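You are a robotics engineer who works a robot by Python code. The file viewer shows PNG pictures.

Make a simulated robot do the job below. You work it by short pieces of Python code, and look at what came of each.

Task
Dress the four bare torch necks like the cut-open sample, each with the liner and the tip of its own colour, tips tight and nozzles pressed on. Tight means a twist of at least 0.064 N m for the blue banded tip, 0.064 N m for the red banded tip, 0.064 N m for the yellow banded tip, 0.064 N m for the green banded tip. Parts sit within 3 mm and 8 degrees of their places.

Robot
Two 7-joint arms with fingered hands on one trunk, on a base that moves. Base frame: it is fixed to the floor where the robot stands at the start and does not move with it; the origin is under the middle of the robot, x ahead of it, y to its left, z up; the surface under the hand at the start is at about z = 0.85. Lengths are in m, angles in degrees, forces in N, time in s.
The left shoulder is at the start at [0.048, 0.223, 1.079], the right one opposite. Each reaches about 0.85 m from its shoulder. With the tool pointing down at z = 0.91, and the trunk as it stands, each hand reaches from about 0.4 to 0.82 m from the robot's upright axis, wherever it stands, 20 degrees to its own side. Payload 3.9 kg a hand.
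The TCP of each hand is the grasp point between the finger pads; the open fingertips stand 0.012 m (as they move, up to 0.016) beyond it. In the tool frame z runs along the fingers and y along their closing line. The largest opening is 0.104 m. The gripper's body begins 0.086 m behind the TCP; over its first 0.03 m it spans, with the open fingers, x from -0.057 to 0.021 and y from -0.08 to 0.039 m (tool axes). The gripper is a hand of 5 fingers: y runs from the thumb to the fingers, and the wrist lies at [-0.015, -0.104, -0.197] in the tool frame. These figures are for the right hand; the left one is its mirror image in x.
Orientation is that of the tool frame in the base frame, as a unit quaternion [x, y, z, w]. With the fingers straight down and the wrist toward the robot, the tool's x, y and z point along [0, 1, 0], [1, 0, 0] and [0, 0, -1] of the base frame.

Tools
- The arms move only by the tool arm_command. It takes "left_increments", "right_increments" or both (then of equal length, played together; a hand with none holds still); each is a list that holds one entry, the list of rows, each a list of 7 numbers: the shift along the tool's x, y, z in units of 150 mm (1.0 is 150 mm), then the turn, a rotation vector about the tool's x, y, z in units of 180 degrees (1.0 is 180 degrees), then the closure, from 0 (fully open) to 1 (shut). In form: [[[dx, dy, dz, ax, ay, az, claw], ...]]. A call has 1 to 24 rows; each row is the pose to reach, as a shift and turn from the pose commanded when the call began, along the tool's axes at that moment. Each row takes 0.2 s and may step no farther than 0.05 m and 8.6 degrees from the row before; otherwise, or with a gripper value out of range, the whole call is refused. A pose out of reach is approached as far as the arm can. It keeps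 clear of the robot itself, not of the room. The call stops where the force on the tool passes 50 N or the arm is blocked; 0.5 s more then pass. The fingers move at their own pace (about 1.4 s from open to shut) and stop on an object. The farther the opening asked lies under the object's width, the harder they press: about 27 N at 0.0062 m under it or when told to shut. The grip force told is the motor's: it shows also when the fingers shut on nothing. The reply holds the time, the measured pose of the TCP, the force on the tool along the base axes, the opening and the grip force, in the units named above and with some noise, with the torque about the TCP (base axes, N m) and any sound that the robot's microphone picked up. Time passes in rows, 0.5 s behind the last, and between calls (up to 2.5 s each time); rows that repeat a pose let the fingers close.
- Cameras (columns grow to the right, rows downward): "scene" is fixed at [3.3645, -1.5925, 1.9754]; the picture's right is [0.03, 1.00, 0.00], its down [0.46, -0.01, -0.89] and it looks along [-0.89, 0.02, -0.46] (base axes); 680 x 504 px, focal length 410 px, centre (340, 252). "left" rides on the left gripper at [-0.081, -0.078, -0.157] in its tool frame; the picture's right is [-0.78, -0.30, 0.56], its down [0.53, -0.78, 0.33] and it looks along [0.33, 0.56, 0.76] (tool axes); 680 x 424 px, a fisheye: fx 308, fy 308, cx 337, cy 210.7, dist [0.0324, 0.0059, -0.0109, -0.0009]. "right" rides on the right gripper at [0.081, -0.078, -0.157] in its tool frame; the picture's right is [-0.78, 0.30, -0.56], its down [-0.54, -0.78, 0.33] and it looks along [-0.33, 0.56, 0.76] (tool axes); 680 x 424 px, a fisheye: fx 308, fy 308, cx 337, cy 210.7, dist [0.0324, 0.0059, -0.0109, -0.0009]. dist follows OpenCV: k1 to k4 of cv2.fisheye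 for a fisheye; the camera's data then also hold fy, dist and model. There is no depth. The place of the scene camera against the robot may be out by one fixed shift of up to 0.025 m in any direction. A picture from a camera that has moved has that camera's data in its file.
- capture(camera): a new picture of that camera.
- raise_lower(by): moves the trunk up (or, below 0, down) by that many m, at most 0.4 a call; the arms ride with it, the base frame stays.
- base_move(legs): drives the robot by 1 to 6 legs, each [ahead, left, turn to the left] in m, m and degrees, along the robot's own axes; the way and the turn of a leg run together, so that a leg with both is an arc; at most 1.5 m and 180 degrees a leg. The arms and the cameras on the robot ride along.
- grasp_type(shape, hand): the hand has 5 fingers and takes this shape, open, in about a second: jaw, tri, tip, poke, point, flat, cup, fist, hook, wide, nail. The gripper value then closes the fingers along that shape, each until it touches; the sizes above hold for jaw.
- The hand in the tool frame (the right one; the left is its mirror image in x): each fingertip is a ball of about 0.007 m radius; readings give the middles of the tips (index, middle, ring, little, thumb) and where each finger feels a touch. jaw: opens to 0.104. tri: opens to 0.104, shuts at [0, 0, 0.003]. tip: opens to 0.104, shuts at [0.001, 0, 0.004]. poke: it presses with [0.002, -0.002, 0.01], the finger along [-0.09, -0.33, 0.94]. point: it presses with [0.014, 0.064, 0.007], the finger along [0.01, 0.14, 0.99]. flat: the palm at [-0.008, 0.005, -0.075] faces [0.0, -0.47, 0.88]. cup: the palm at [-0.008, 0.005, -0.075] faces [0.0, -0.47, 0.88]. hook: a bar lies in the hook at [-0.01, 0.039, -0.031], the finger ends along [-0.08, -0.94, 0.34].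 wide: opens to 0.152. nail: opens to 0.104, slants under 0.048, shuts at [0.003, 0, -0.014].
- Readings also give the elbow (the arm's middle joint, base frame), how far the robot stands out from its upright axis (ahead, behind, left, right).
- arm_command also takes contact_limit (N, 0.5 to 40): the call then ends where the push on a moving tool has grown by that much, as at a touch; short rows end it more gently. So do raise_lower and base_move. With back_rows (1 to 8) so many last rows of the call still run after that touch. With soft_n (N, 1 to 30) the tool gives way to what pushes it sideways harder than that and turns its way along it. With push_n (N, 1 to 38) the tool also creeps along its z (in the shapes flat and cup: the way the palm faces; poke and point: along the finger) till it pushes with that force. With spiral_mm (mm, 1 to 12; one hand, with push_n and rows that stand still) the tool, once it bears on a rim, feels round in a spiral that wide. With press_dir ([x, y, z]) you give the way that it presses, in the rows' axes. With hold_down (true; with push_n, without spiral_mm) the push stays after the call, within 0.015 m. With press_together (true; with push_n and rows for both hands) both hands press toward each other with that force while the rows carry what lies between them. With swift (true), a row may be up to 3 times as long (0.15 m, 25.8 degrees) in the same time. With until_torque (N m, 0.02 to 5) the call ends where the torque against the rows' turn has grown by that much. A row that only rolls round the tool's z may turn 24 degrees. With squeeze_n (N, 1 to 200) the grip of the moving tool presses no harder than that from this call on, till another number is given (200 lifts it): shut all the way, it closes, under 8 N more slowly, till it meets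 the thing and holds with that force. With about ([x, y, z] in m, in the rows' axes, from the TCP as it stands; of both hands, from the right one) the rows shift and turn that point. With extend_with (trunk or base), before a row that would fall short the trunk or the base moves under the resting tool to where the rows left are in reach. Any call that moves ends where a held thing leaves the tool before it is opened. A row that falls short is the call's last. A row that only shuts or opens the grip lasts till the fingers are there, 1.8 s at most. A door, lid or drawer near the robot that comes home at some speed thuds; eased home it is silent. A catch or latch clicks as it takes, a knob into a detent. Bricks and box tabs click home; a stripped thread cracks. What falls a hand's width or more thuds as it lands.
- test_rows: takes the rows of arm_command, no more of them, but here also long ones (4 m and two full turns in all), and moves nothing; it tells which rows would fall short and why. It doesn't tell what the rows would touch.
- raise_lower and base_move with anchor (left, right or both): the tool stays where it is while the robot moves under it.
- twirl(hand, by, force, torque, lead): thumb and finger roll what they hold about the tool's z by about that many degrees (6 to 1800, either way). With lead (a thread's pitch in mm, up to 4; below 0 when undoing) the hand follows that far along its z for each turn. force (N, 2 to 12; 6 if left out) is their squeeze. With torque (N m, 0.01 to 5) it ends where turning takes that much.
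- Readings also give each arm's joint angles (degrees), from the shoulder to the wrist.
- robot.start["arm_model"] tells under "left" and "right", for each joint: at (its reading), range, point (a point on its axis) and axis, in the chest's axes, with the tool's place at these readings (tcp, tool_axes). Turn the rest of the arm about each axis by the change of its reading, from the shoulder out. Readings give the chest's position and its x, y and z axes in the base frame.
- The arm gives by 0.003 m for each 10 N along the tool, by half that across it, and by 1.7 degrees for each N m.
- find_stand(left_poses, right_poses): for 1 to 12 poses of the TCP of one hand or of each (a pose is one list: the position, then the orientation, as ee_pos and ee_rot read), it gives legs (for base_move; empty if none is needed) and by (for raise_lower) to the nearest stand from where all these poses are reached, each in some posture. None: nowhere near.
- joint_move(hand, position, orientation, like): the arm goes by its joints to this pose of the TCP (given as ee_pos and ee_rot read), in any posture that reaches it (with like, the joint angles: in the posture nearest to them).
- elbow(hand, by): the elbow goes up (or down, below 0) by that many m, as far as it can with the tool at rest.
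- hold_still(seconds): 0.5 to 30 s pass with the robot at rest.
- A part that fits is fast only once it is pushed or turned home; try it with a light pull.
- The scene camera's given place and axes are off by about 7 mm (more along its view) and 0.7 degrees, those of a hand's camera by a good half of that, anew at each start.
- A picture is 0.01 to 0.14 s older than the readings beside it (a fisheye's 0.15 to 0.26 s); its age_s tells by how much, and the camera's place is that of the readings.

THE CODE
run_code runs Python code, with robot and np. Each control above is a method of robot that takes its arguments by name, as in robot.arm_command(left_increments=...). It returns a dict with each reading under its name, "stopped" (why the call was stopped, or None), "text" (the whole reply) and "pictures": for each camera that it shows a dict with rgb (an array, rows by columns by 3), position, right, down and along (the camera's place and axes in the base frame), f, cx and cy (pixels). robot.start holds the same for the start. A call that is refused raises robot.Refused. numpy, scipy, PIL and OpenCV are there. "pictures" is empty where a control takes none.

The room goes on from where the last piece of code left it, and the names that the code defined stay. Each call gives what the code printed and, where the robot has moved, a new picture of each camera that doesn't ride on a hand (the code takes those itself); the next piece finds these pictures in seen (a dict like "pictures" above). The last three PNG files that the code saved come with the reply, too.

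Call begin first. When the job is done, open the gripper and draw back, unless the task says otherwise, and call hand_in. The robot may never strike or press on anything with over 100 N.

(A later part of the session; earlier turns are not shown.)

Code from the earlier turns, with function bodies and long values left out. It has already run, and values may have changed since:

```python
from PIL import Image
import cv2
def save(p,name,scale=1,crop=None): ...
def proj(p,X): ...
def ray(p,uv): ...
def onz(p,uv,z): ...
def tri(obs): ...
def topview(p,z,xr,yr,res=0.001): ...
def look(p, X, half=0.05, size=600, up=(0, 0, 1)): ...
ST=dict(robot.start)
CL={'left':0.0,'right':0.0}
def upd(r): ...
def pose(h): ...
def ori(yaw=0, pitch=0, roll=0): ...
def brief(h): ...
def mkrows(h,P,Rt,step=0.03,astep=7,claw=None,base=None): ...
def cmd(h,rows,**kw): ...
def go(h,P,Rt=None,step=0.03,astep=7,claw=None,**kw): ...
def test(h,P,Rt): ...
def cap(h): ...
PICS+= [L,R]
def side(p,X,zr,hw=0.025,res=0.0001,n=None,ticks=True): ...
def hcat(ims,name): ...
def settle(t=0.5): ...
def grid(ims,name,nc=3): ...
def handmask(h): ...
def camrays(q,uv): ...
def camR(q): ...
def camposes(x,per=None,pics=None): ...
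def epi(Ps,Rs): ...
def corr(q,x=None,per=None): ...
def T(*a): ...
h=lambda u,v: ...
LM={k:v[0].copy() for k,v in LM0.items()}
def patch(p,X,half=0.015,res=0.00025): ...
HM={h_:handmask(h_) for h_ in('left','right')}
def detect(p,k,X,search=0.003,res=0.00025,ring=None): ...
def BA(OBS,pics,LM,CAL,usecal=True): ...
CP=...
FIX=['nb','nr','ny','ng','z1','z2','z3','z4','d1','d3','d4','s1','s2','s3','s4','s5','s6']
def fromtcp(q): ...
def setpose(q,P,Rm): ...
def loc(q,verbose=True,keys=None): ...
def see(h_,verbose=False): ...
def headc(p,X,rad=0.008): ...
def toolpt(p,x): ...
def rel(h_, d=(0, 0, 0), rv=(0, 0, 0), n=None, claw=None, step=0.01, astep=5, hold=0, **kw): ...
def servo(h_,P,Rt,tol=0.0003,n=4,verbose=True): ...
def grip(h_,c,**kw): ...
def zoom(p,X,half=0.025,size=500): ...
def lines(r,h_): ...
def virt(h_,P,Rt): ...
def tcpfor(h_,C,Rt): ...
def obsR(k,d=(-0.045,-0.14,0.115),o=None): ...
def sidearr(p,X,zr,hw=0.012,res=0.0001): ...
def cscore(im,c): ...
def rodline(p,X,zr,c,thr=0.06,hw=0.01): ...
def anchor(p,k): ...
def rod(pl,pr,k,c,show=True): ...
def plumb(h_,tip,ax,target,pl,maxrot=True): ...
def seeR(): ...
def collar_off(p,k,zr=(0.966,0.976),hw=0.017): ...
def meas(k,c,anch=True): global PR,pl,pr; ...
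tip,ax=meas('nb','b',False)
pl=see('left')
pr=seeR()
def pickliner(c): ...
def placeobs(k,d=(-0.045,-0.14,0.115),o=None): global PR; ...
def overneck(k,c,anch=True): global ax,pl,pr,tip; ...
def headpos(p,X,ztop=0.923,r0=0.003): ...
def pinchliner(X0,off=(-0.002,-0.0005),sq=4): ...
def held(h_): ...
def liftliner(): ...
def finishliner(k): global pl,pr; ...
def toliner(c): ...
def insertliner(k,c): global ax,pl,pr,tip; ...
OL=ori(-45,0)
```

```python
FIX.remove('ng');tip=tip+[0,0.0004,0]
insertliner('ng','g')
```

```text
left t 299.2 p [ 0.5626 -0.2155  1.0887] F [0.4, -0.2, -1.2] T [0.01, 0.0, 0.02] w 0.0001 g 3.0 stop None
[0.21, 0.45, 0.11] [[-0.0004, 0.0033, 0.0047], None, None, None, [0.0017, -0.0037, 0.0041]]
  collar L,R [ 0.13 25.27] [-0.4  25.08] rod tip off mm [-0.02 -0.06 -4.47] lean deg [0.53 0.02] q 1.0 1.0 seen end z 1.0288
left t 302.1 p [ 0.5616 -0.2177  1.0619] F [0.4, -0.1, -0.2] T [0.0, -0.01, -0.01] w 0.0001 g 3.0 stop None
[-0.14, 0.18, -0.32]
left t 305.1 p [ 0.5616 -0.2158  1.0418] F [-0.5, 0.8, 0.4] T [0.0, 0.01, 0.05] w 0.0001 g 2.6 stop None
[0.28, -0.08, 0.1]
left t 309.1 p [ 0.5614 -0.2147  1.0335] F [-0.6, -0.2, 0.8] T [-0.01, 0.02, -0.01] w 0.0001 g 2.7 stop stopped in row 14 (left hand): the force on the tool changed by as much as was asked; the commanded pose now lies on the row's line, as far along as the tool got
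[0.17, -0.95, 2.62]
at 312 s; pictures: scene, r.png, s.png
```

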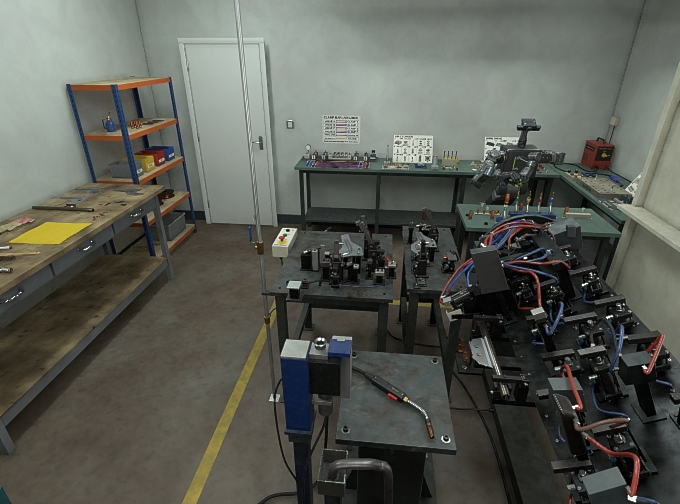

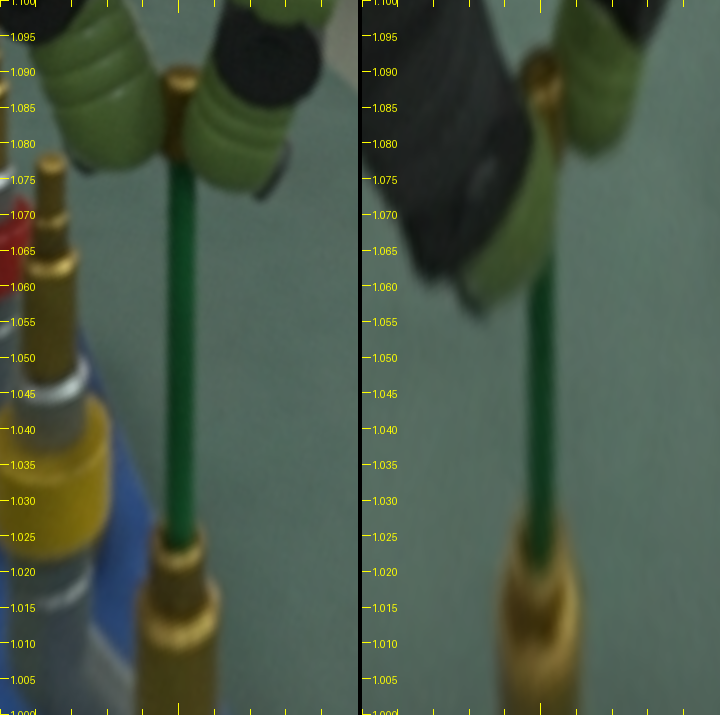

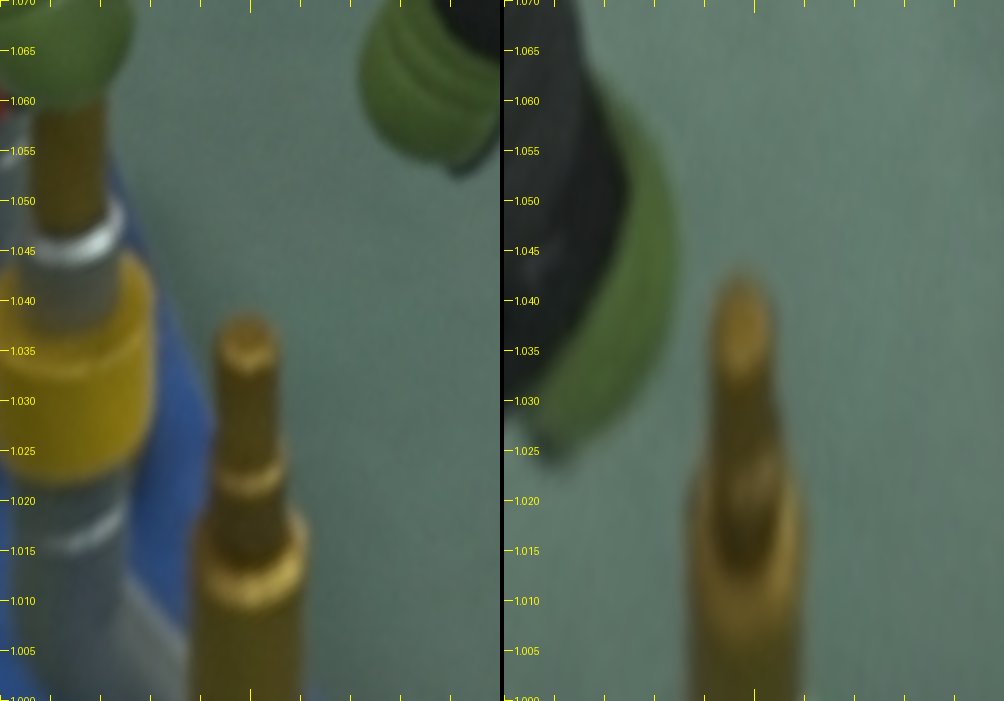

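```python
from scipy.ndimage import map_coordinates
from scipy.optimize import minimize
def rim(p,C,Rr,z0,z1,n=48,ax=None):
    # outline of an upright cylinder: far top rim, near bottom rim, two sides; returns points and outward directions
    C=np.array([C[0],C[1],0.]);v=C[:2]-p['position'][:2];a0=np.arctan2(v[1],v[0]);pts=[];nr=[]
    for a in np.linspace(-np.pi/2,np.pi/2,n//2):
        d=np.array([np.cos(a0+a),np.sin(a0+a),0]);pts+=[C+Rr*d+[0,0,z1],C-Rr*d+[0,0,z0]];nr+=[d,-d]
    for sg in(-1,1):
        d=np.array([np.cos(a0+sg*np.pi/2),np.sin(a0+sg*np.pi/2),0])
        for z in np.linspace(z0,z1,6): pts.append(C+Rr*d+[0,0,z]);nr.append(d)
    return np.array(pts),np.array(nr)
def samp(g,uv): return map_coordinates(g,[uv[...,1],uv[...,0]],order=1,mode='nearest')
def cylfit(views,C,Rr,z0,z1,feat,free=False):
    gs=[feat(p['rgb'].astype(float)) for p in views]
    def f(x):
        t=0
        for p,g in zip(views,gs):
            P,Nn=rim(p,np.array(C[:2])+x[:2]*1e-3,Rr+(x[2]*1e-3 if free else 0),z0,z1+(x[3]*1e-3 if free else 0))
            u=proj(p,P);d=proj(p,P+Nn*0.001)-u;d/=np.linalg.norm(d,axis=1)[:,None]
            t+=(samp(g,u-1.2*d)-samp(g,u+1.2*d)).mean()
        return -t/len(views)
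    best=min(((f(np.array([a,b,0,0.])),a,b) for a in np.arange(-3,3.1,1) for b in np.arange(-3,3.1,1)))
    x0=np.array([best[1],best[2],0,0.])[:4 if free else 2]
    s=minimize(f,x0,method='Nelder-Mead',options=dict(initial_simplex=np.vstack([x0,x0+0.5*np.eye(len(x0))]),xatol=0.02,fatol=1e-4))
    return np.array(C[:2])+s.x[:2]*1e-3,s.x[2:],-s.fun
def visible(p,X,m=25):
    uv=proj(p,X);return m<uv[0]<680-m and m<uv[1]<424-m and HM[p['hand']][int(uv[1]),int(uv[0])]>0 and np.linalg.norm(X-p['position'])<0.42
ZT=0.8487
dark=lambda im:-np.log(im[...,1]+15)
def overlay(p,C,Rr,z0,z1,half=0.022,size=220):
    v=look(p,[C[0],C[1],(z0+z1)/2],half,size);im=v['rgb'].copy()
    for u in proj(v,rim(p,C,Rr,z0,z1)[0]): cv2.circle(im,(int(round(u[0])),int(round(u[1]))),1,(255,255,0),-1)
    return im
rows=[]
for k in('i1','i2','i3','i4'):
    vs=[p for p in CP if visible(p,LM[k])]
    C0=LM[k].copy()
    if k=='i1': C0=onz(CP[15],(489,758-424),0.860)
    C,x,sc=cylfit(vs,C0,0.0122,ZT,ZT+0.014,dark,True);print(k,len(vs),C,x,sc);LM[k]=np.r_[C,ZT+0.014]
    ims=[overlay(p,C,0.0122+x[0]*1e-3,ZT,ZT+0.014+x[1]*1e-3) for p in vs][:7];rows.append(np.hstack((ims+[np.zeros((220,220,3),np.uint8)]*7)[:7]))
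Image.fromarray(np.vstack(rows)).save('s.png')
```

```text
i1 3 [0.5996 0.3107] [0.0778 0.7073] 0.40667370522034957
i2 1 [ 0.5034 -0.3201] [ 1.8865 -7.6281] 0.30419856471706674
i3 2 [ 0.7348 -0.4887] [ 0.2424 -7.343 ] 0.696597840484179
i4 1 [ 0.566  -0.5707] [ 0.2631 -8.1404] 0.6587426385260081
at 312 s; pictures: s.png
```

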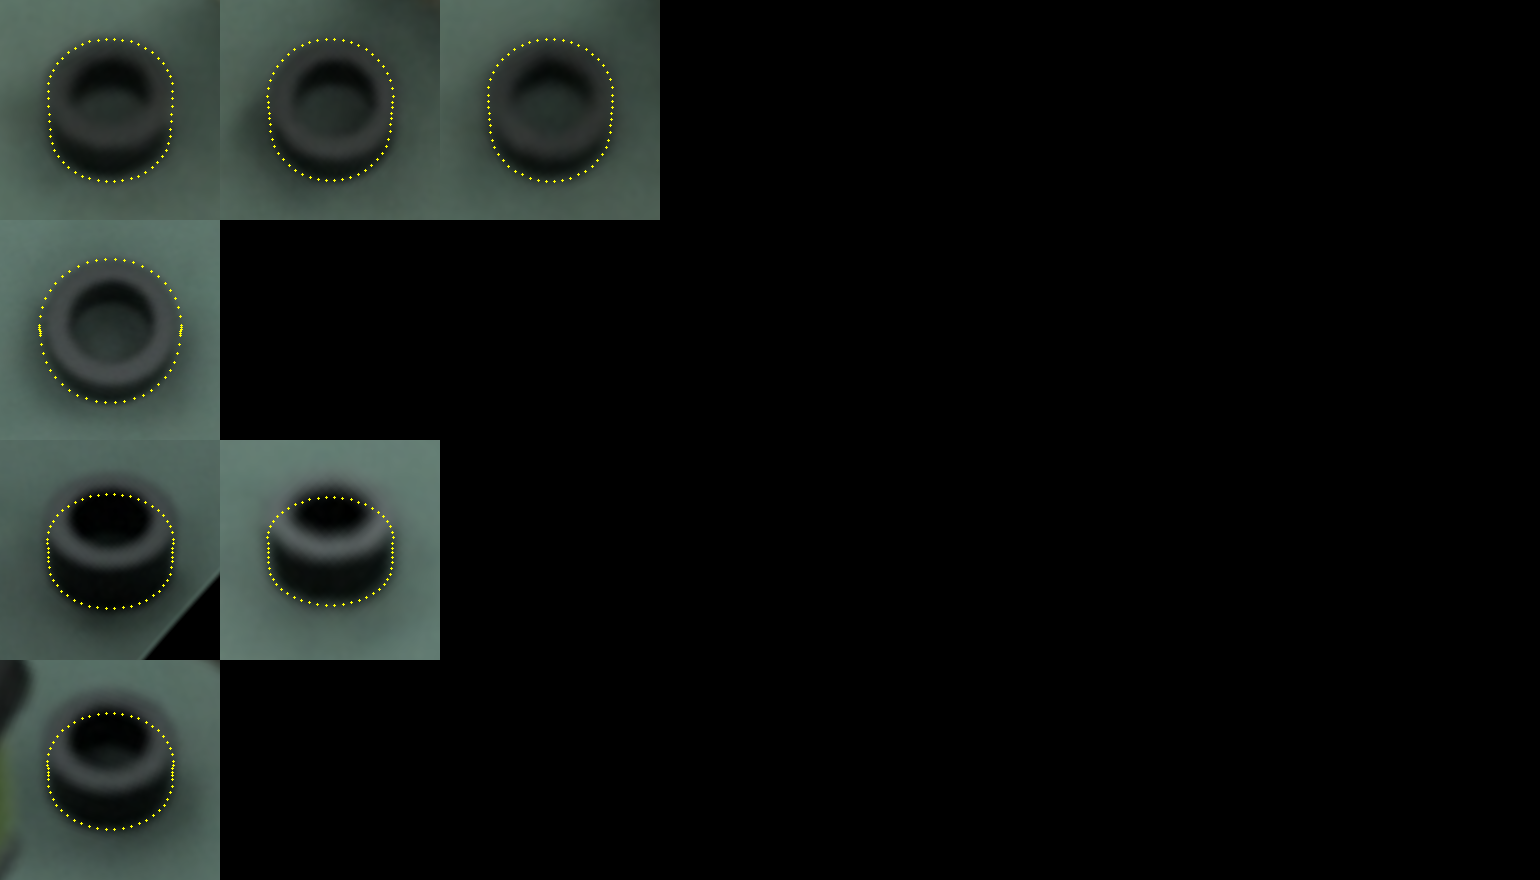

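```python
print('ledge far',T((7,h(486,47)),(15,(337,474-424)),(0,h(486,55))))
print('ledge near',T((15,(324,712-424)),(16,(948-680,791-424)),(19,(323,1574-1272))))
for k,c in(('a',(1060,0)),):
    pass
topview(CP[15],0.885,(0.55,0.70),(0.10,0.36),0.00025).save('s.png')
OL=ori(-45,0)
go('left',pose('left')[0]+[0,0,0.035],OL);go('left',(0.58,0.2,1.11),OL)
upd(robot.grasp_type(shape='tri',hand='left'));CL['left']=0;grip('left',0.66)
for yaw in(-70,-85): print(yaw,test('left',LM['i1'],ori(yaw,0)))
print(ST['left_width'],ST['left_elbow'])
```

```text
ledge far (array([1.7163, 0.2987, 0.9709]), np.float64(2.2))
ledge near (array([0.7181, 0.4617, 0.9309]), np.float64(3.2))
-70 every row is in reach
left fingertips at the last pose, as now bent (base frame): [[0.597, 0.284, 0.856], [0.614, 0.291, 0.856], [0.618, 0.326, 0.915], [0.628, 0.331, 0.922], [0.588, 0.335, 0.857]]
-85 every row is in reach
left fingertips at the last pose, as now bent (base frame): [[0.59, 0.285, 0.856], [0.608, 0.287, 0.856], [0.621, 0.32, 0.915], [0.632, 0.322, 0.922], [0.594, 0.337, 0.857]]
0.0357 [0.2725, 0.4309, 1.2035]
at 320 s; pictures: scene, s.png
```

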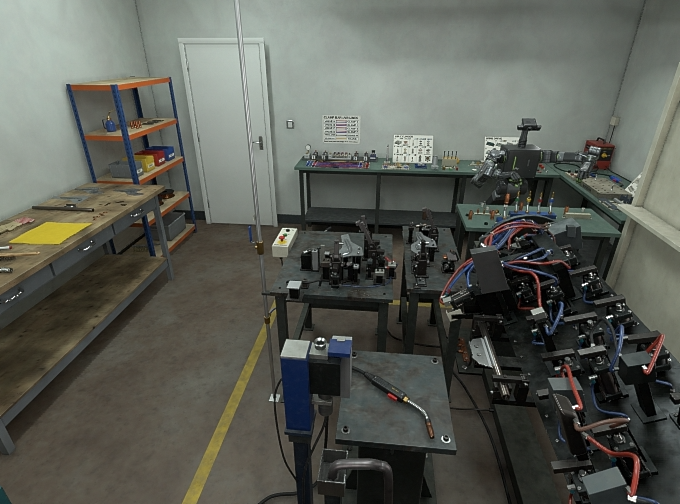

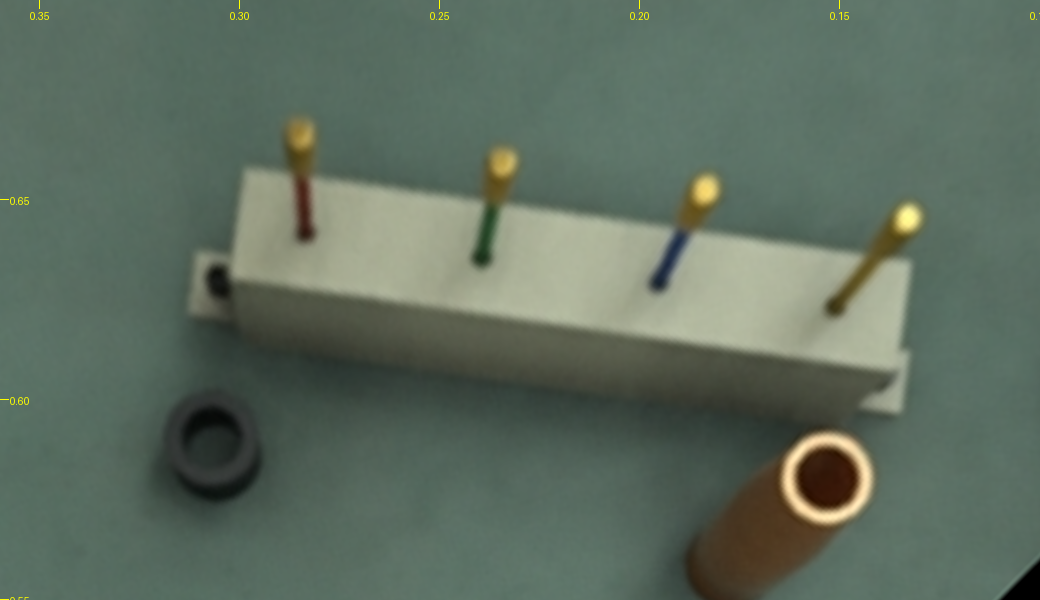

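```python
ringf=lambda im:-np.log(im[...,1]+15)*0.5-(im[...,1]-im[...,0])/40
def hover(h_,X,o,claw,dz=0.045,zt=1.11):
    p0=pose(h_)[0];go(h_,[p0[0],p0[1],max(zt,p0[2])],step=0.02);go(h_,[X[0],X[1],max(zt,p0[2])],o,claw=claw);go(h_,np.array(X)+[0,0,dz],o,step=0.025);settle();brief(h_)
    return see(h_,True)
def descend(h_,G,o,p,tol=0.0008):
    r=rel(h_,G-p['T'][0]+[0,0,0.004],np.degrees((o*p['T'][1].inv()).as_rotvec()),hold=1,step=0.005,contact_limit=4)
    if r['stopped']: brief(h_);raise Exception('stopped')
    return servo(h_,G,o,tol=tol,n=2)
o=ori(-90,0)
p=hover('left',LM['i1'],o,0.64,0.05);print(ST['left_elbow'])
C,_,sc=cylfit([p],LM['i1'],0.0123,ZT,ZT+0.0143,ringf);print(C,LM['i1'],sc);a=overlay(p,C,0.0123,ZT,ZT+0.0143,0.04,400)
G=np.r_[C,ZT+0.0138]-o.apply([0,0.001,0])
p=descend('left',G,o,p);hcat([a,overlay(p,C,0.0123,ZT,ZT+0.0143,0.04,400)],'l.png')
```

```text
left t 326.5 p [0.6011 0.3143 0.911 ] F [-0.4, -0.1, 0.0] T [0.0, 0.01, 0.0] w 0.0381 g 0.1 stop None
[0.3178, 0.3539, 1.0832]
[0.5981 0.3124] [0.5996 0.3107 0.8627] 0.2945554349050852
 servo [ 1.22  4.86 -6.73] [ 0.4  -0.08  0.45]
 servo [-0.56 -1.63  0.55] [-0.2  -0.13 -0.13]
 servo [ 0.05  0.2  -0.02] [-0.24 -0.1  -0.17]
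at 330 s; pictures: scene, l.png
```

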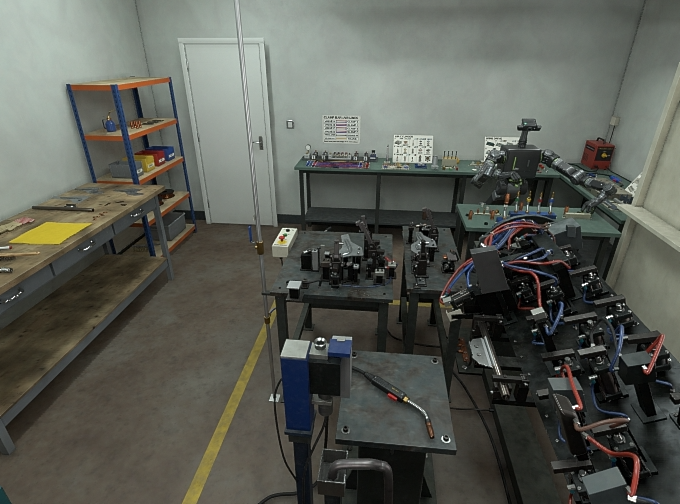

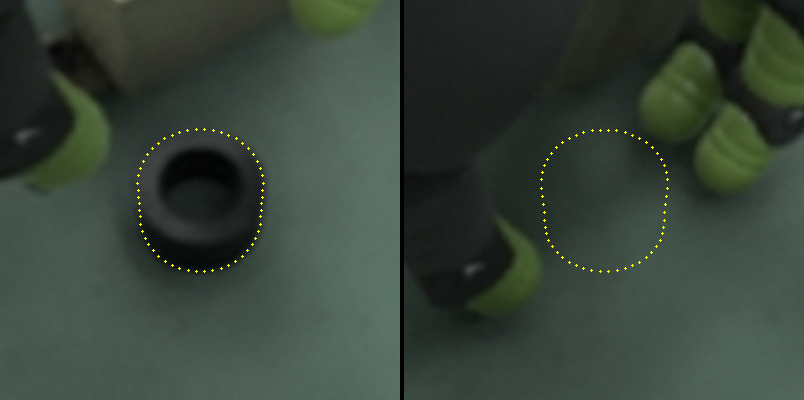

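```python
print(ST['text'])
print([ (q['id'],q['tcp'][0]) for q in PICS[-4:]])
grid([q['rgb'] for q in PICS[-4:]],'l.png',2)
```

```text
time: 329.7
left_ee_pos: [0.5975, 0.3128, 0.8614]
left_ee_rot: [1.0, 0.001, -0.001, -0.003]
left_ft_force: [0.0, -0.5, 1.2]
left_wrist_torque: [0.0, 0.01, -0.01]
left_width: 0.0383
left_finger_force: 0.1
left_shape: tri
left_fingertips: [[-0.0091, 0.0253, 0.003], [0.0089, 0.0258, 0.0047], [0.0255, -0.0077, -0.0555], [0.0361, -0.0068, -0.0611], [0.0001, -0.0262, 0.0034]]
left_touch: [[-0.0129, 0.0266, 0.0118], -, -, -, -]
left_joint angles: [72.1, 24.5, -27.2, 26.8, 70.6, -98.6, -96.7]
left_elbow: [0.3134, 0.3514, 1.0624]
right_ee_pos: [0.6728, -0.2809, 1.1185]
right_ee_rot: [0.348, 0.837, 0.389, 0.162]
right_ft_force: [0.5, -0.3, -0.1]
right_wrist_torque: [-0.03, 0.02, 0.01]
right_width: 0.0158
right_finger_force: 0.0
right_shape: tip
right_fingertips: [[0.0006, 0.0135, 0.0045], [-0.0093, -0.0033, -0.0466], [-0.0252, -0.0065, -0.0549], [-0.0359, -0.0083, -0.0624], [-0.0002, -0.0152, 0.0034]]
right_joint angles: [59.9, 35.7, -11.9, 67.3, 97.8, -58.3, -49.7]
right_elbow: [0.2613, -0.4083, 1.0246]
left joints allow a turn about the tool's z of: [0.0, -210.0]
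trunk travel left (down, up): [-0.27, 0.122]
robot x, y, heading: [-0.0, 0.0014, -0.1]
stands out: [0.701, 0.383, 0.472, 0.507]
chest position: [-0.0121, -0.001, 1.1547]
chest axes: [[0.9984, 0.0, -0.0566], [0.0, 1.0, 0.0002], [0.0566, -0.0002, 0.9984]]
[(122, array([0.6011, 0.3143, 0.911 ])), (123, array([0.596 , 0.3092, 0.868 ])), (124, array([0.5973, 0.3152, 0.8613])), (125, array([0.5975, 0.3128, 0.8614]))]
at 330 s; pictures: l.png
```

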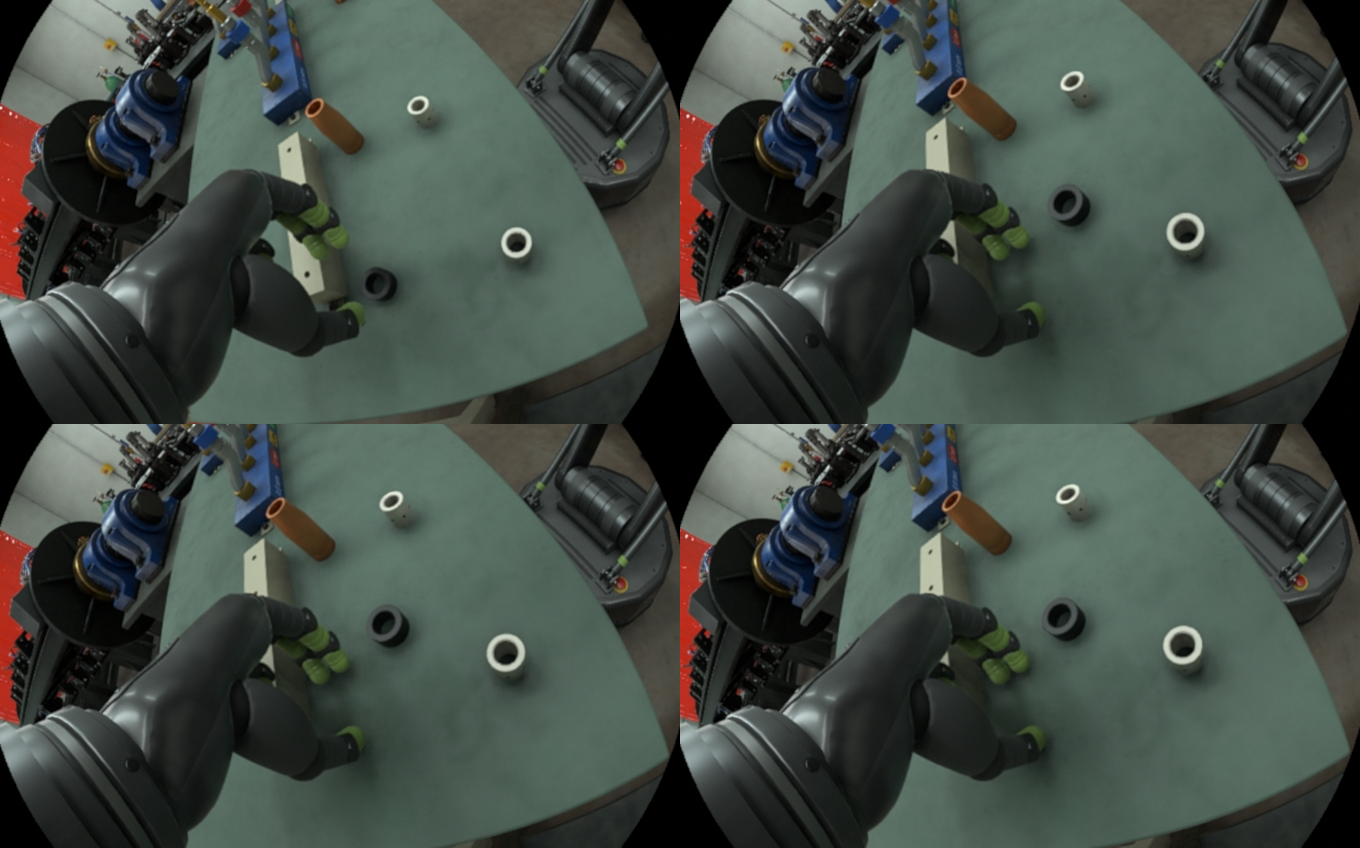

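```python
C1=onz(p,(1063-680,614-424),ZT+0.0143);print(C1)
rel('left',(0,0,0.05),hold=1);grip('left',0.52)
o=ori(-50,0)
go('left',C1+[0,0,0.06],o);settle();p=see('left',True);print(ST['left_width'],ST['left_joint angles'])
C,_,sc=cylfit([p],C1,0.0123,ZT,ZT+0.0143,ringf);print(C,sc)
old=loc(PICS[122])
hcat([zoom(old,[0.5981,0.3124,0.857],0.02,500),zoom(p,np.r_[C,0.857],0.02,500),overlay(p,C,0.0123,ZT,ZT+0.0143,0.04,400)],'l.png')
```

```text
[0.5451 0.2787 0.863 ]
 loc left ['z1', 'd1', 's2'] corr [ 0.8 -0.4  0.3 -0.8 -1.   0.4] res 0.5
0.0493 [47.8, 37.5, -17.3, 86.8, 67.8, -89.0, -30.7]
[0.5486 0.2778] 0.390800424163654
at 335 s; pictures: scene, l.png
```

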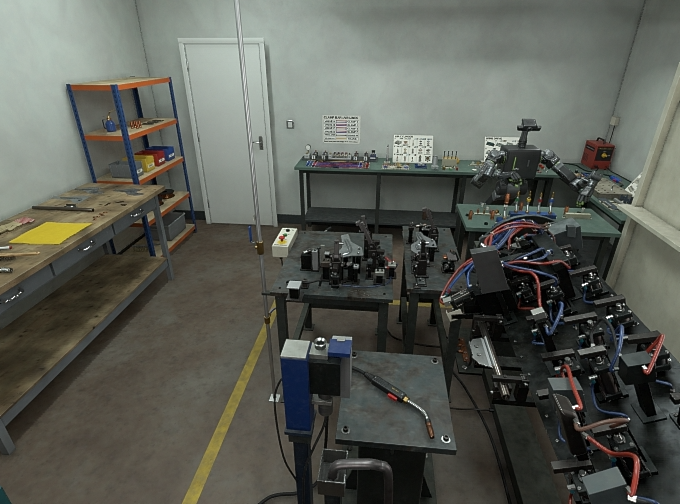

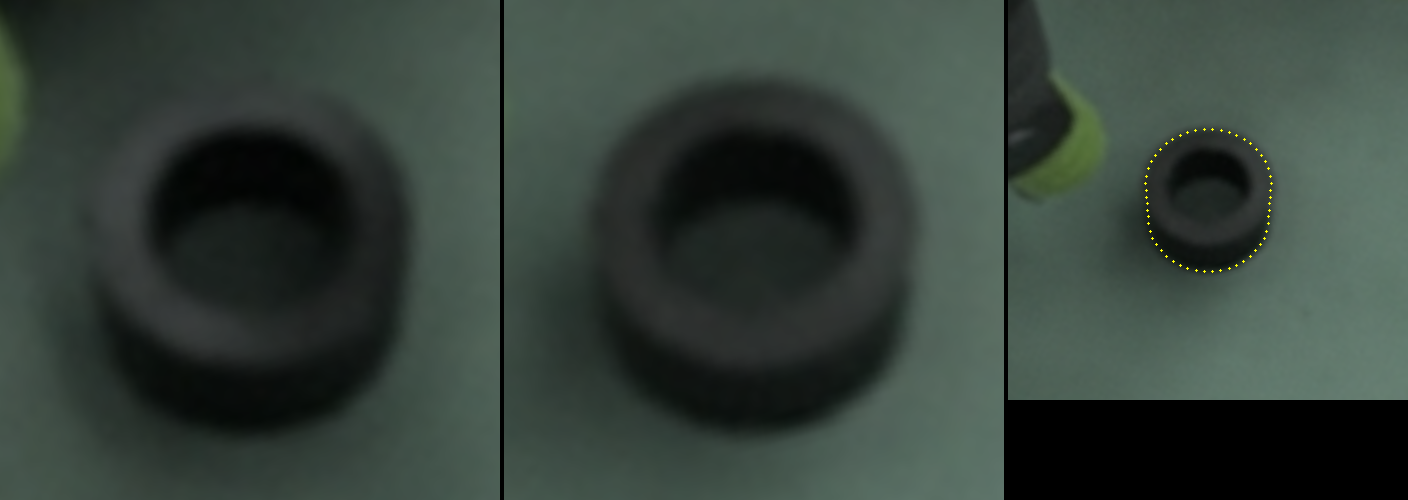

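```python
def descend(h_,G,o,above,tol=0.0008):
    p=servo(h_,G+[0,0,above],o,tol=0.0012,n=3)
    r=rel(h_,G-p['T'][0]+[0,0,0.002],hold=2,step=0.004,contact_limit=3)
    if r['stopped']: brief(h_);raise Exception('stopped')
    return servo(h_,G,o,tol=tol,n=2)
G=np.r_[C,ZT+0.0152]-o.apply([0,0.001,0])
p=descend('left',G,o,0.022);a=overlay(p,C,0.0123,ZT,ZT+0.0143,0.04,400)
grip('left',1.0,squeeze_n=6);r=grip('left',1.0);lines(r,'left')
p=see('left');hcat([a,overlay(p,C,0.0123,ZT,ZT+0.0143,0.04,400)],'l.png')
```

```text
servo [  0.75   1.58 -37.51] [0.58 0.22 0.04]
 servo [-0.94 -0.76 -1.78] [-0.34 -0.02  0.11]
 servo [0.76 0.44 0.47] [-0.05 -0.02  0.07]
 servo [ 0.69 -0.21 -1.55] [0.04 0.01 0.03]
time: 341.0
left_ee_pos: [0.5455, 0.279, 0.8645]
left_ee_rot: [0.94, 0.342, 0.0, -0.001]
left_ft_force: [0.3, 0.0, 0.1]
left_mean force: [-0.25, -0.02, 0.36]
left_wrist_torque: [0.02, 0.0, 0.01]
left_width: 0.0192
left_finger_force: 5.8
left_shape: tri
left_fingertips: [[-0.0093, 0.015, 0.0041], [0.008, 0.0168, 0.0045], [0.0249, -0.0064, -0.0633], [0.0369, -0.006, -0.0688], [0.0008, -0.0184, 0.0036]]
left_touch: [[-0.006, 0.01, 0.0038], [0.0056, 0.0122, 0.0045], -, -, [-0.0003, -0.0116, 0.0026]]
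left_joint angles: [42.3, 36.7, -18.1, 84.4, 65.9, -83.0, -34.9]
left_elbow: [0.2094, 0.4148, 0.9562]
left joints allow a turn about the tool's z of: [90.0, -220.0]
at 341 s; pictures: scene, l.png
```

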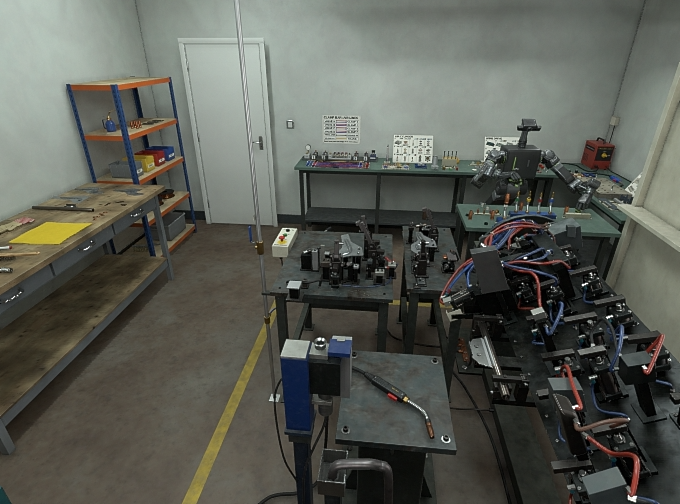

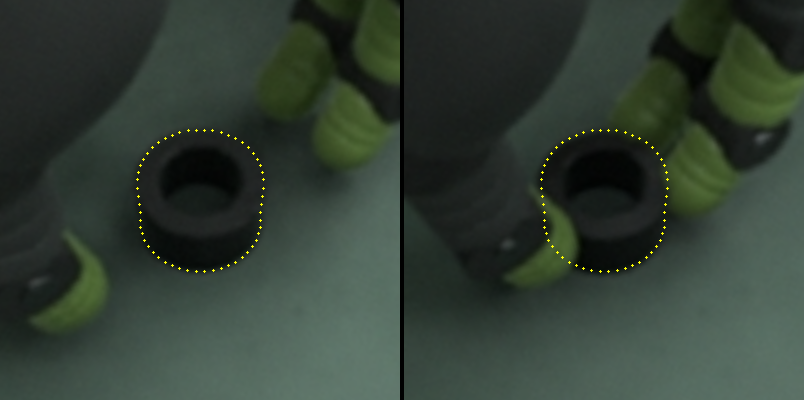

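```python
inh=p['T'][1].inv().apply(np.r_[C,ZT]-p['T'][0]);print('ring bottom in tool',inh)
r=rel('left',(0,0,0.02),step=0.005,hold=1);print(r.get('left_touch'))
go('left',[0.55,0.25,1.10],o,step=0.02)
placeobs('nb',(-0.055,-0.135,0.125),ori(45,40))
OL=ori(-35,0)
go('left',[*LM['nb'][:2],1.085],OL,step=0.02);settle()
def anchor2(p,k):
    # lateral anchor on the coloured collar
    off,w,r=collar_off(p,k);b=0.0003 if p['hand']=='left' else -0.0001
    if not 0.024<w<0.027 or abs(off)>0.003: print('collar?',off,w);return p
    o=dict(p);o['position']=p['position']-r*(off-b)
    if 'T' in o:o['T']=(o['T'][0]-r*(off-b),o['T'][1])
    return o
pl=see('left',True);print(collar_off(pl,'nb')[:2]);pl=anchor2(pl,'nb')
G=np.r_[LM['nb'][:2],1.058]-OL.apply([0,0.0005,0])
rel('left',G-pl['T'][0],hold=2,step=0.005);pl=see('left');print(pl['T'][0]-G)
PR=anchor2(see('right'),'nb');pr=PR
hcat([side(pr,LM['nb'],(0.96,1.08),res=0.00014),side(pl,LM['nb'],(0.96,1.08),res=0.00014)],'s.png')
```

```text
ring bottom in tool [0.0007 0.0013 0.0169]
[[-0.0055, 0.0104, 0.0034], [0.0049, 0.0122, 0.0028], None, None, [-0.0005, -0.0125, 0.0032]]
every row is in reach
right t 349.9 p [ 0.7136 -0.0532  1.0793] F [-0.7, -1.0, 0.0] T [-0.04, -0.02, 0.0] w 0.0158 g 0.0 stop None
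elbow [0.3185, -0.3051, 1.0322]
 loc right ['z1'] corr [-0.4 -0.  -0.1 -0.2  0.5  0.6] res 0.1
 loc left ['z2', 'd3', 's2', 's4'] corr [ 0.2 -0.1 -0.3  0.4 -0.1  0.4] res 0.5
(np.float64(-0.00017475781611699277), np.float64(0.025325617196382294))
[-0.0007  0.0014  0.0002]
at 355 s; pictures: scene, s.png
```

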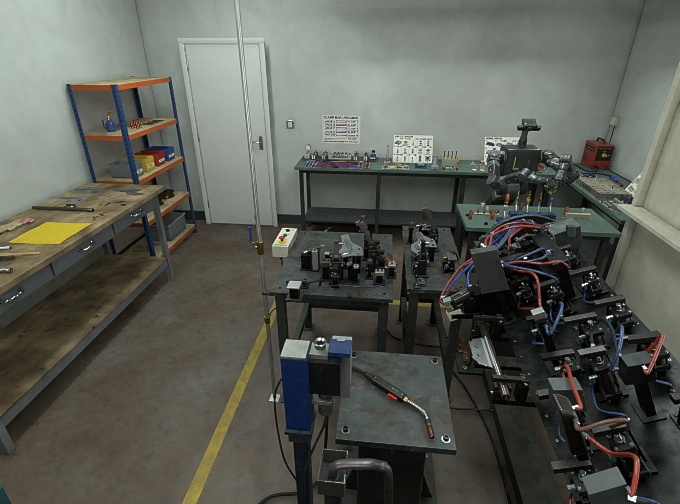

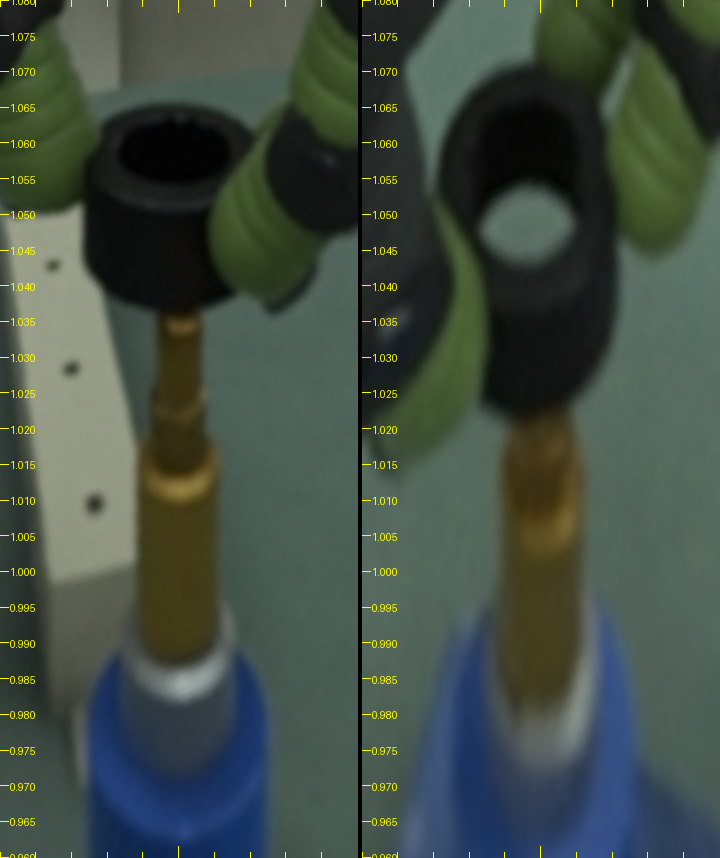

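```python
def lower(h_,k,zt,off,o,step=0.003,cl=3,claw=None):
    p=see(h_);G=np.r_[LM[k][:2],zt]-o.apply([*off,0]);e=G-p['T'][0]
    r=rel(h_,e,hold=2,step=step,contact_limit=cl);print('  e',np.round(e*1000,1),'z',pose(h_)[0][2],'F',r.get(h_+'_mean force'),r['stopped'] and r['stopped'][:20]);return r
r=lower('left','nb',1.015,(0,0.0005),OL)
pl=see('left');pr=seeR();a=[side(pr,LM['nb'],(0.96,1.045),res=0.00014),side(pl,LM['nb'],(0.96,1.045),res=0.00014)]
if not r['stopped']: r=lower('left','nb',0.992,(0,0.0005),OL,step=0.0012)
pl=see('left');pr=seeR()
hcat(a+[side(pr,LM['nb'],(0.96,1.045),res=0.00014),side(pl,LM['nb'],(0.96,1.045),res=0.00014)],'s.png')
```

```text
e [  0.7  -1.4 -43.2] z 1.0154 F [0.2, 0.28, 0.29] None
  e [ -0.2  -0.7 -23.5] z 0.9946 F None stopped in row 21 (l
at 363 s; pictures: scene, s.png
```

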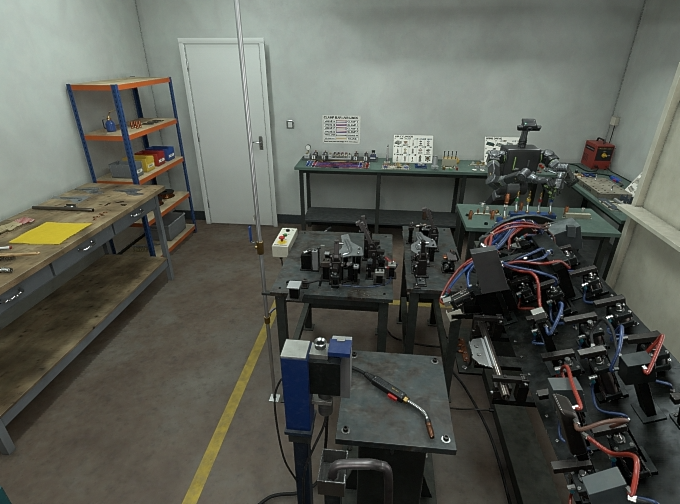

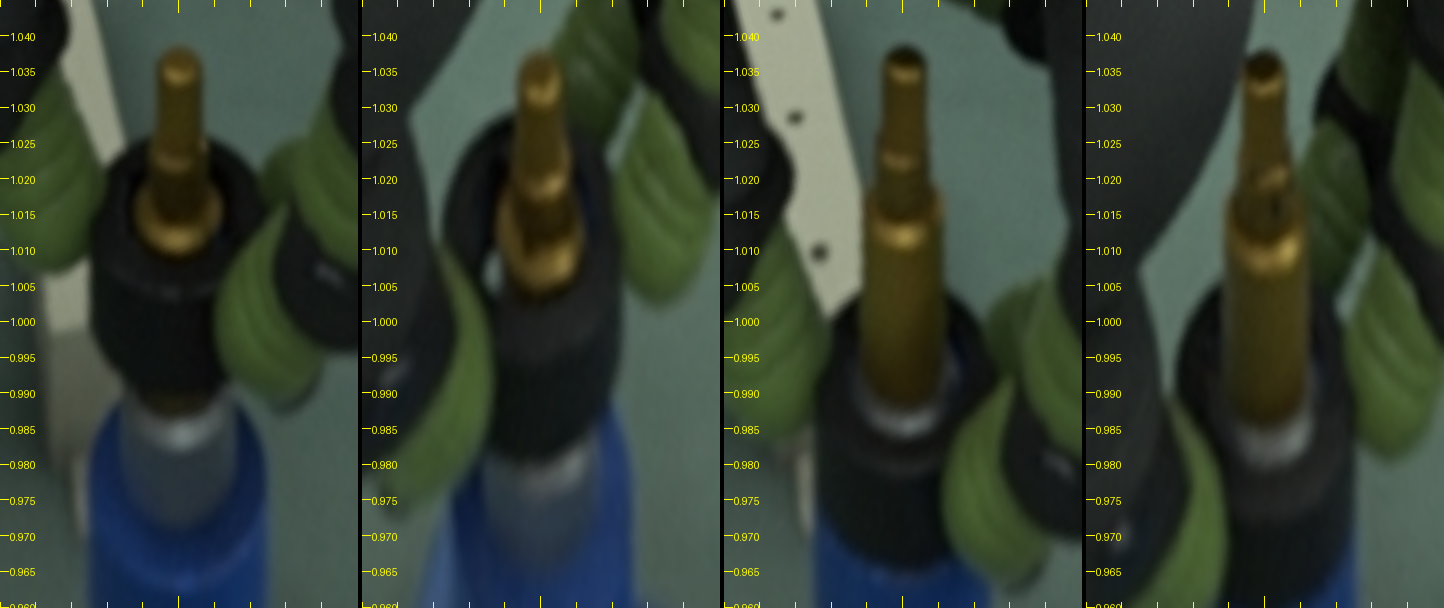

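```python
grip('left',0.6);rel('left',(0,0,0.075),hold=1)
pr=seeR();a=side(pr,LM['nb'],(0.96,1.045),res=0.00014)
def pickcyl(h_,k,o,Rr,H,gz,claw,sq=6,hov=0.05,zt=1.11):
    X=LM[k].copy()
    if k in FIX: FIX.remove(k)
    p=hover(h_,X,o,claw,hov,zt)
    if k[0]=='i': C,_,sc=cylfit([p],X,Rr,ZT,ZT+H,ringf)
    else:
        d=detect(p,k,X,0.004);C=d[2][:2] if d else X[:2];sc=d and d[1]
    print('found',C,'moved mm',np.round((C-X[:2])*1000,1),sc);ims=[overlay(p,C,Rr,ZT,ZT+H,0.04,400)]
    if np.linalg.norm(C-X[:2])>0.004: hcat(ims,'l.png');raise Exception('far')
    C=(C+X[:2])/2 if k[0]!='i' else C
    G=np.r_[C,ZT+gz]-o.apply([0,0.0005,0])
    p=descend(h_,G,o,H+0.022-gz);ims.append(overlay(p,C,Rr,ZT,ZT+H,0.04,400))
    grip(h_,1.0,squeeze_n=sq);r=grip(h_,1.0);print('w',r[h_+'_width'],r[h_+'_finger_force'],r.get(h_+'_touch'),r.get(h_+'_mean force'))
    p=see(h_);ims.append(overlay(p,C,Rr,ZT,ZT+H,0.04,400));hcat(ims,'l.png')
    print('bottom in tool',p['T'][1].inv().apply(np.r_[C,ZT]-p['T'][0]))
    if not held(h_): raise Exception('no grip')
    r=rel(h_,(0,0,0.02),step=0.005,hold=1);print(r.get(h_+'_touch'))
    if not held(h_): raise Exception('lost')
    return p['T'][0][2]-ZT
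gz=pickcyl('left','d1',OL,0.0093,0.024,0.0195,0.57)
hcat([a],'s.png')
```

```text
left t 372.9 p [0.4936 0.1986 0.9245] F [-0.4, 0.9, -0.7] T [0.01, -0.02, -0.01] w 0.0439 g 0.2 stop None
 loc left ['s2'] corr [ 0.2 -0.1  0.3 -0.3 -0.6 -0. ] res 0.4
found [0.4957 0.1978] moved mm [-0.3  0.1] 91.7922
 servo [  1.02  -1.24 -30.38] [-0.24 -0.04 -0.02]
 servo [1.37 1.01 1.75] [-0.29 -0.06 -0.  ]
 servo [-0.6  -0.54  0.07] [ 0.35 -0.22  0.01]
 servo [-1.23 -1.33 -1.16] [-0.15  0.33  0.1 ]
 servo [ 0.32  1.17 -1.54] [-0.14  0.34  0.08]
 servo [0.37 0.86 0.1 ] [-0.03 -0.25 -0.04]
 servo [-0.83  0.19  0.17] [-0.04  0.08  0.11]
w 0.0116 5.3 [[-0.006, 0.008, 0.0045], [0.0046, 0.0078, 0.0036], None, None, [0.0016, -0.0094, 0.0029]] [-0.05, -0.06, 0.11]
bottom in tool [-0.0017 -0.0002  0.0198]
[[-0.0058, 0.0078, 0.0038], [0.0054, 0.0077, 0.0044], None, None, [0.0011, -0.0101, 0.0029]]
at 382 s; pictures: scene, l.png, s.png
```

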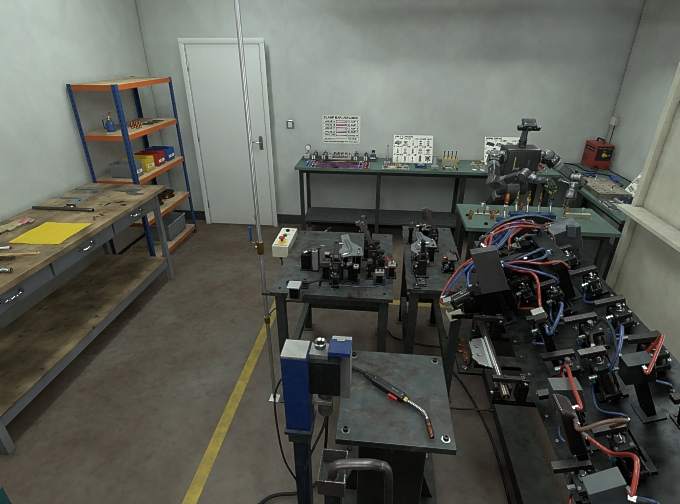

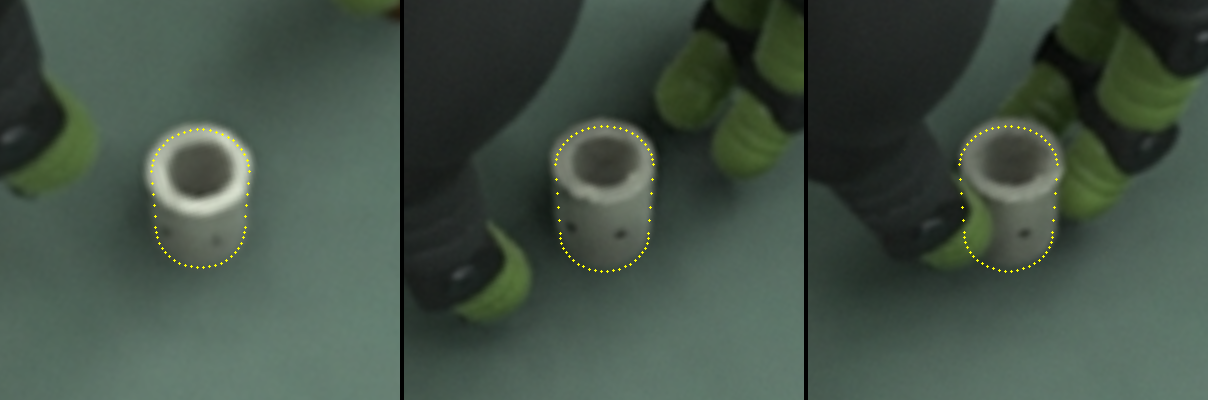

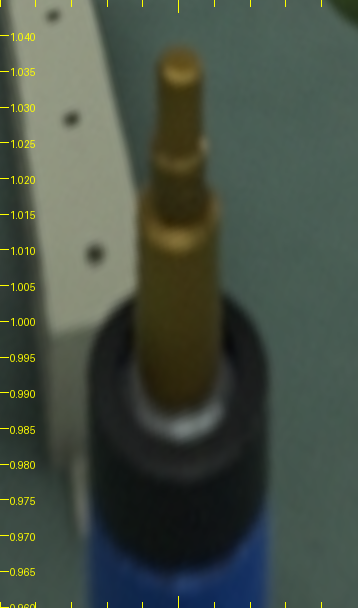

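```python
def ringfind(p,X,ri,ro,search=0.004,res=0.00025,ch=None):
    im,P=patch(p,X,ro+search+0.001,res);g=(im.mean(2) if ch is None else im[...,ch]).astype(np.float32)
    n=int((ro+0.0004)/res);yy,xx=np.mgrid[-n:n+1,-n:n+1]*res;r=np.hypot(xx,yy)
    a=np.clip((ri-r)/res+.5,0,1);inn=a-np.clip((ri-0.002-r)/res+.5,0,1);out=np.clip((ro-r)/res+.5,0,1)-a
    c=cv2.filter2D(g,-1,(out/out.sum()-inn/inn.sum()).astype(np.float32));m=int(search/res);c0=g.shape[0]//2;sub=c[c0-m:c0+m+1,c0-m:c0+m+1]
    i,j=np.unravel_index(sub.argmax(),sub.shape)
    return X+np.array([-(i-m)*res,-(j-m)*res,0]),sub.max()
def carry(h_,k,o,z,zt=1.11):
    p0=pose(h_)[0];go(h_,[p0[0],p0[1],zt],step=0.02);go(h_,[*LM[k][:2],zt],o,step=0.02);go(h_,[*LM[k][:2],z+0.015],o,step=0.015);settle()
    p=servo(h_,np.r_[LM[k][:2],z],o,tol=0.001,n=2);return p
pl=carry('left','nb',OL,1.062)
Y,sc=ringfind(pl,pl['T'][0]+[0,0,0.0243-gz],0.006,0.0088);off=pl['T'][1].inv().apply(Y-pl['T'][0]);print('top in tool',off,sc)
pr=PR=anchor2(see('right'),'nb')
print(pl['T'][0]-LM['nb'])
hcat([side(pr,LM['nb'],(0.96,1.08),res=0.00014),side(pl,LM['nb'],(0.96,1.08),res=0.00014)],'s.png')
```

```text
servo [  1.66  -0.15 -13.69] [ 0.34 -0.03  0.06]
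 servo [-1.13 -0.01 -0.48] [-0.12  0.05  0.09]
 servo [-0.08 -0.91  1.02] [-0.12 -0.08 -0.37]
top in tool [-0.0015  0.0013 -0.0045] 47.748436
[0.0001 0.0009 0.0366]
at 391 s; pictures: scene, s.png
```

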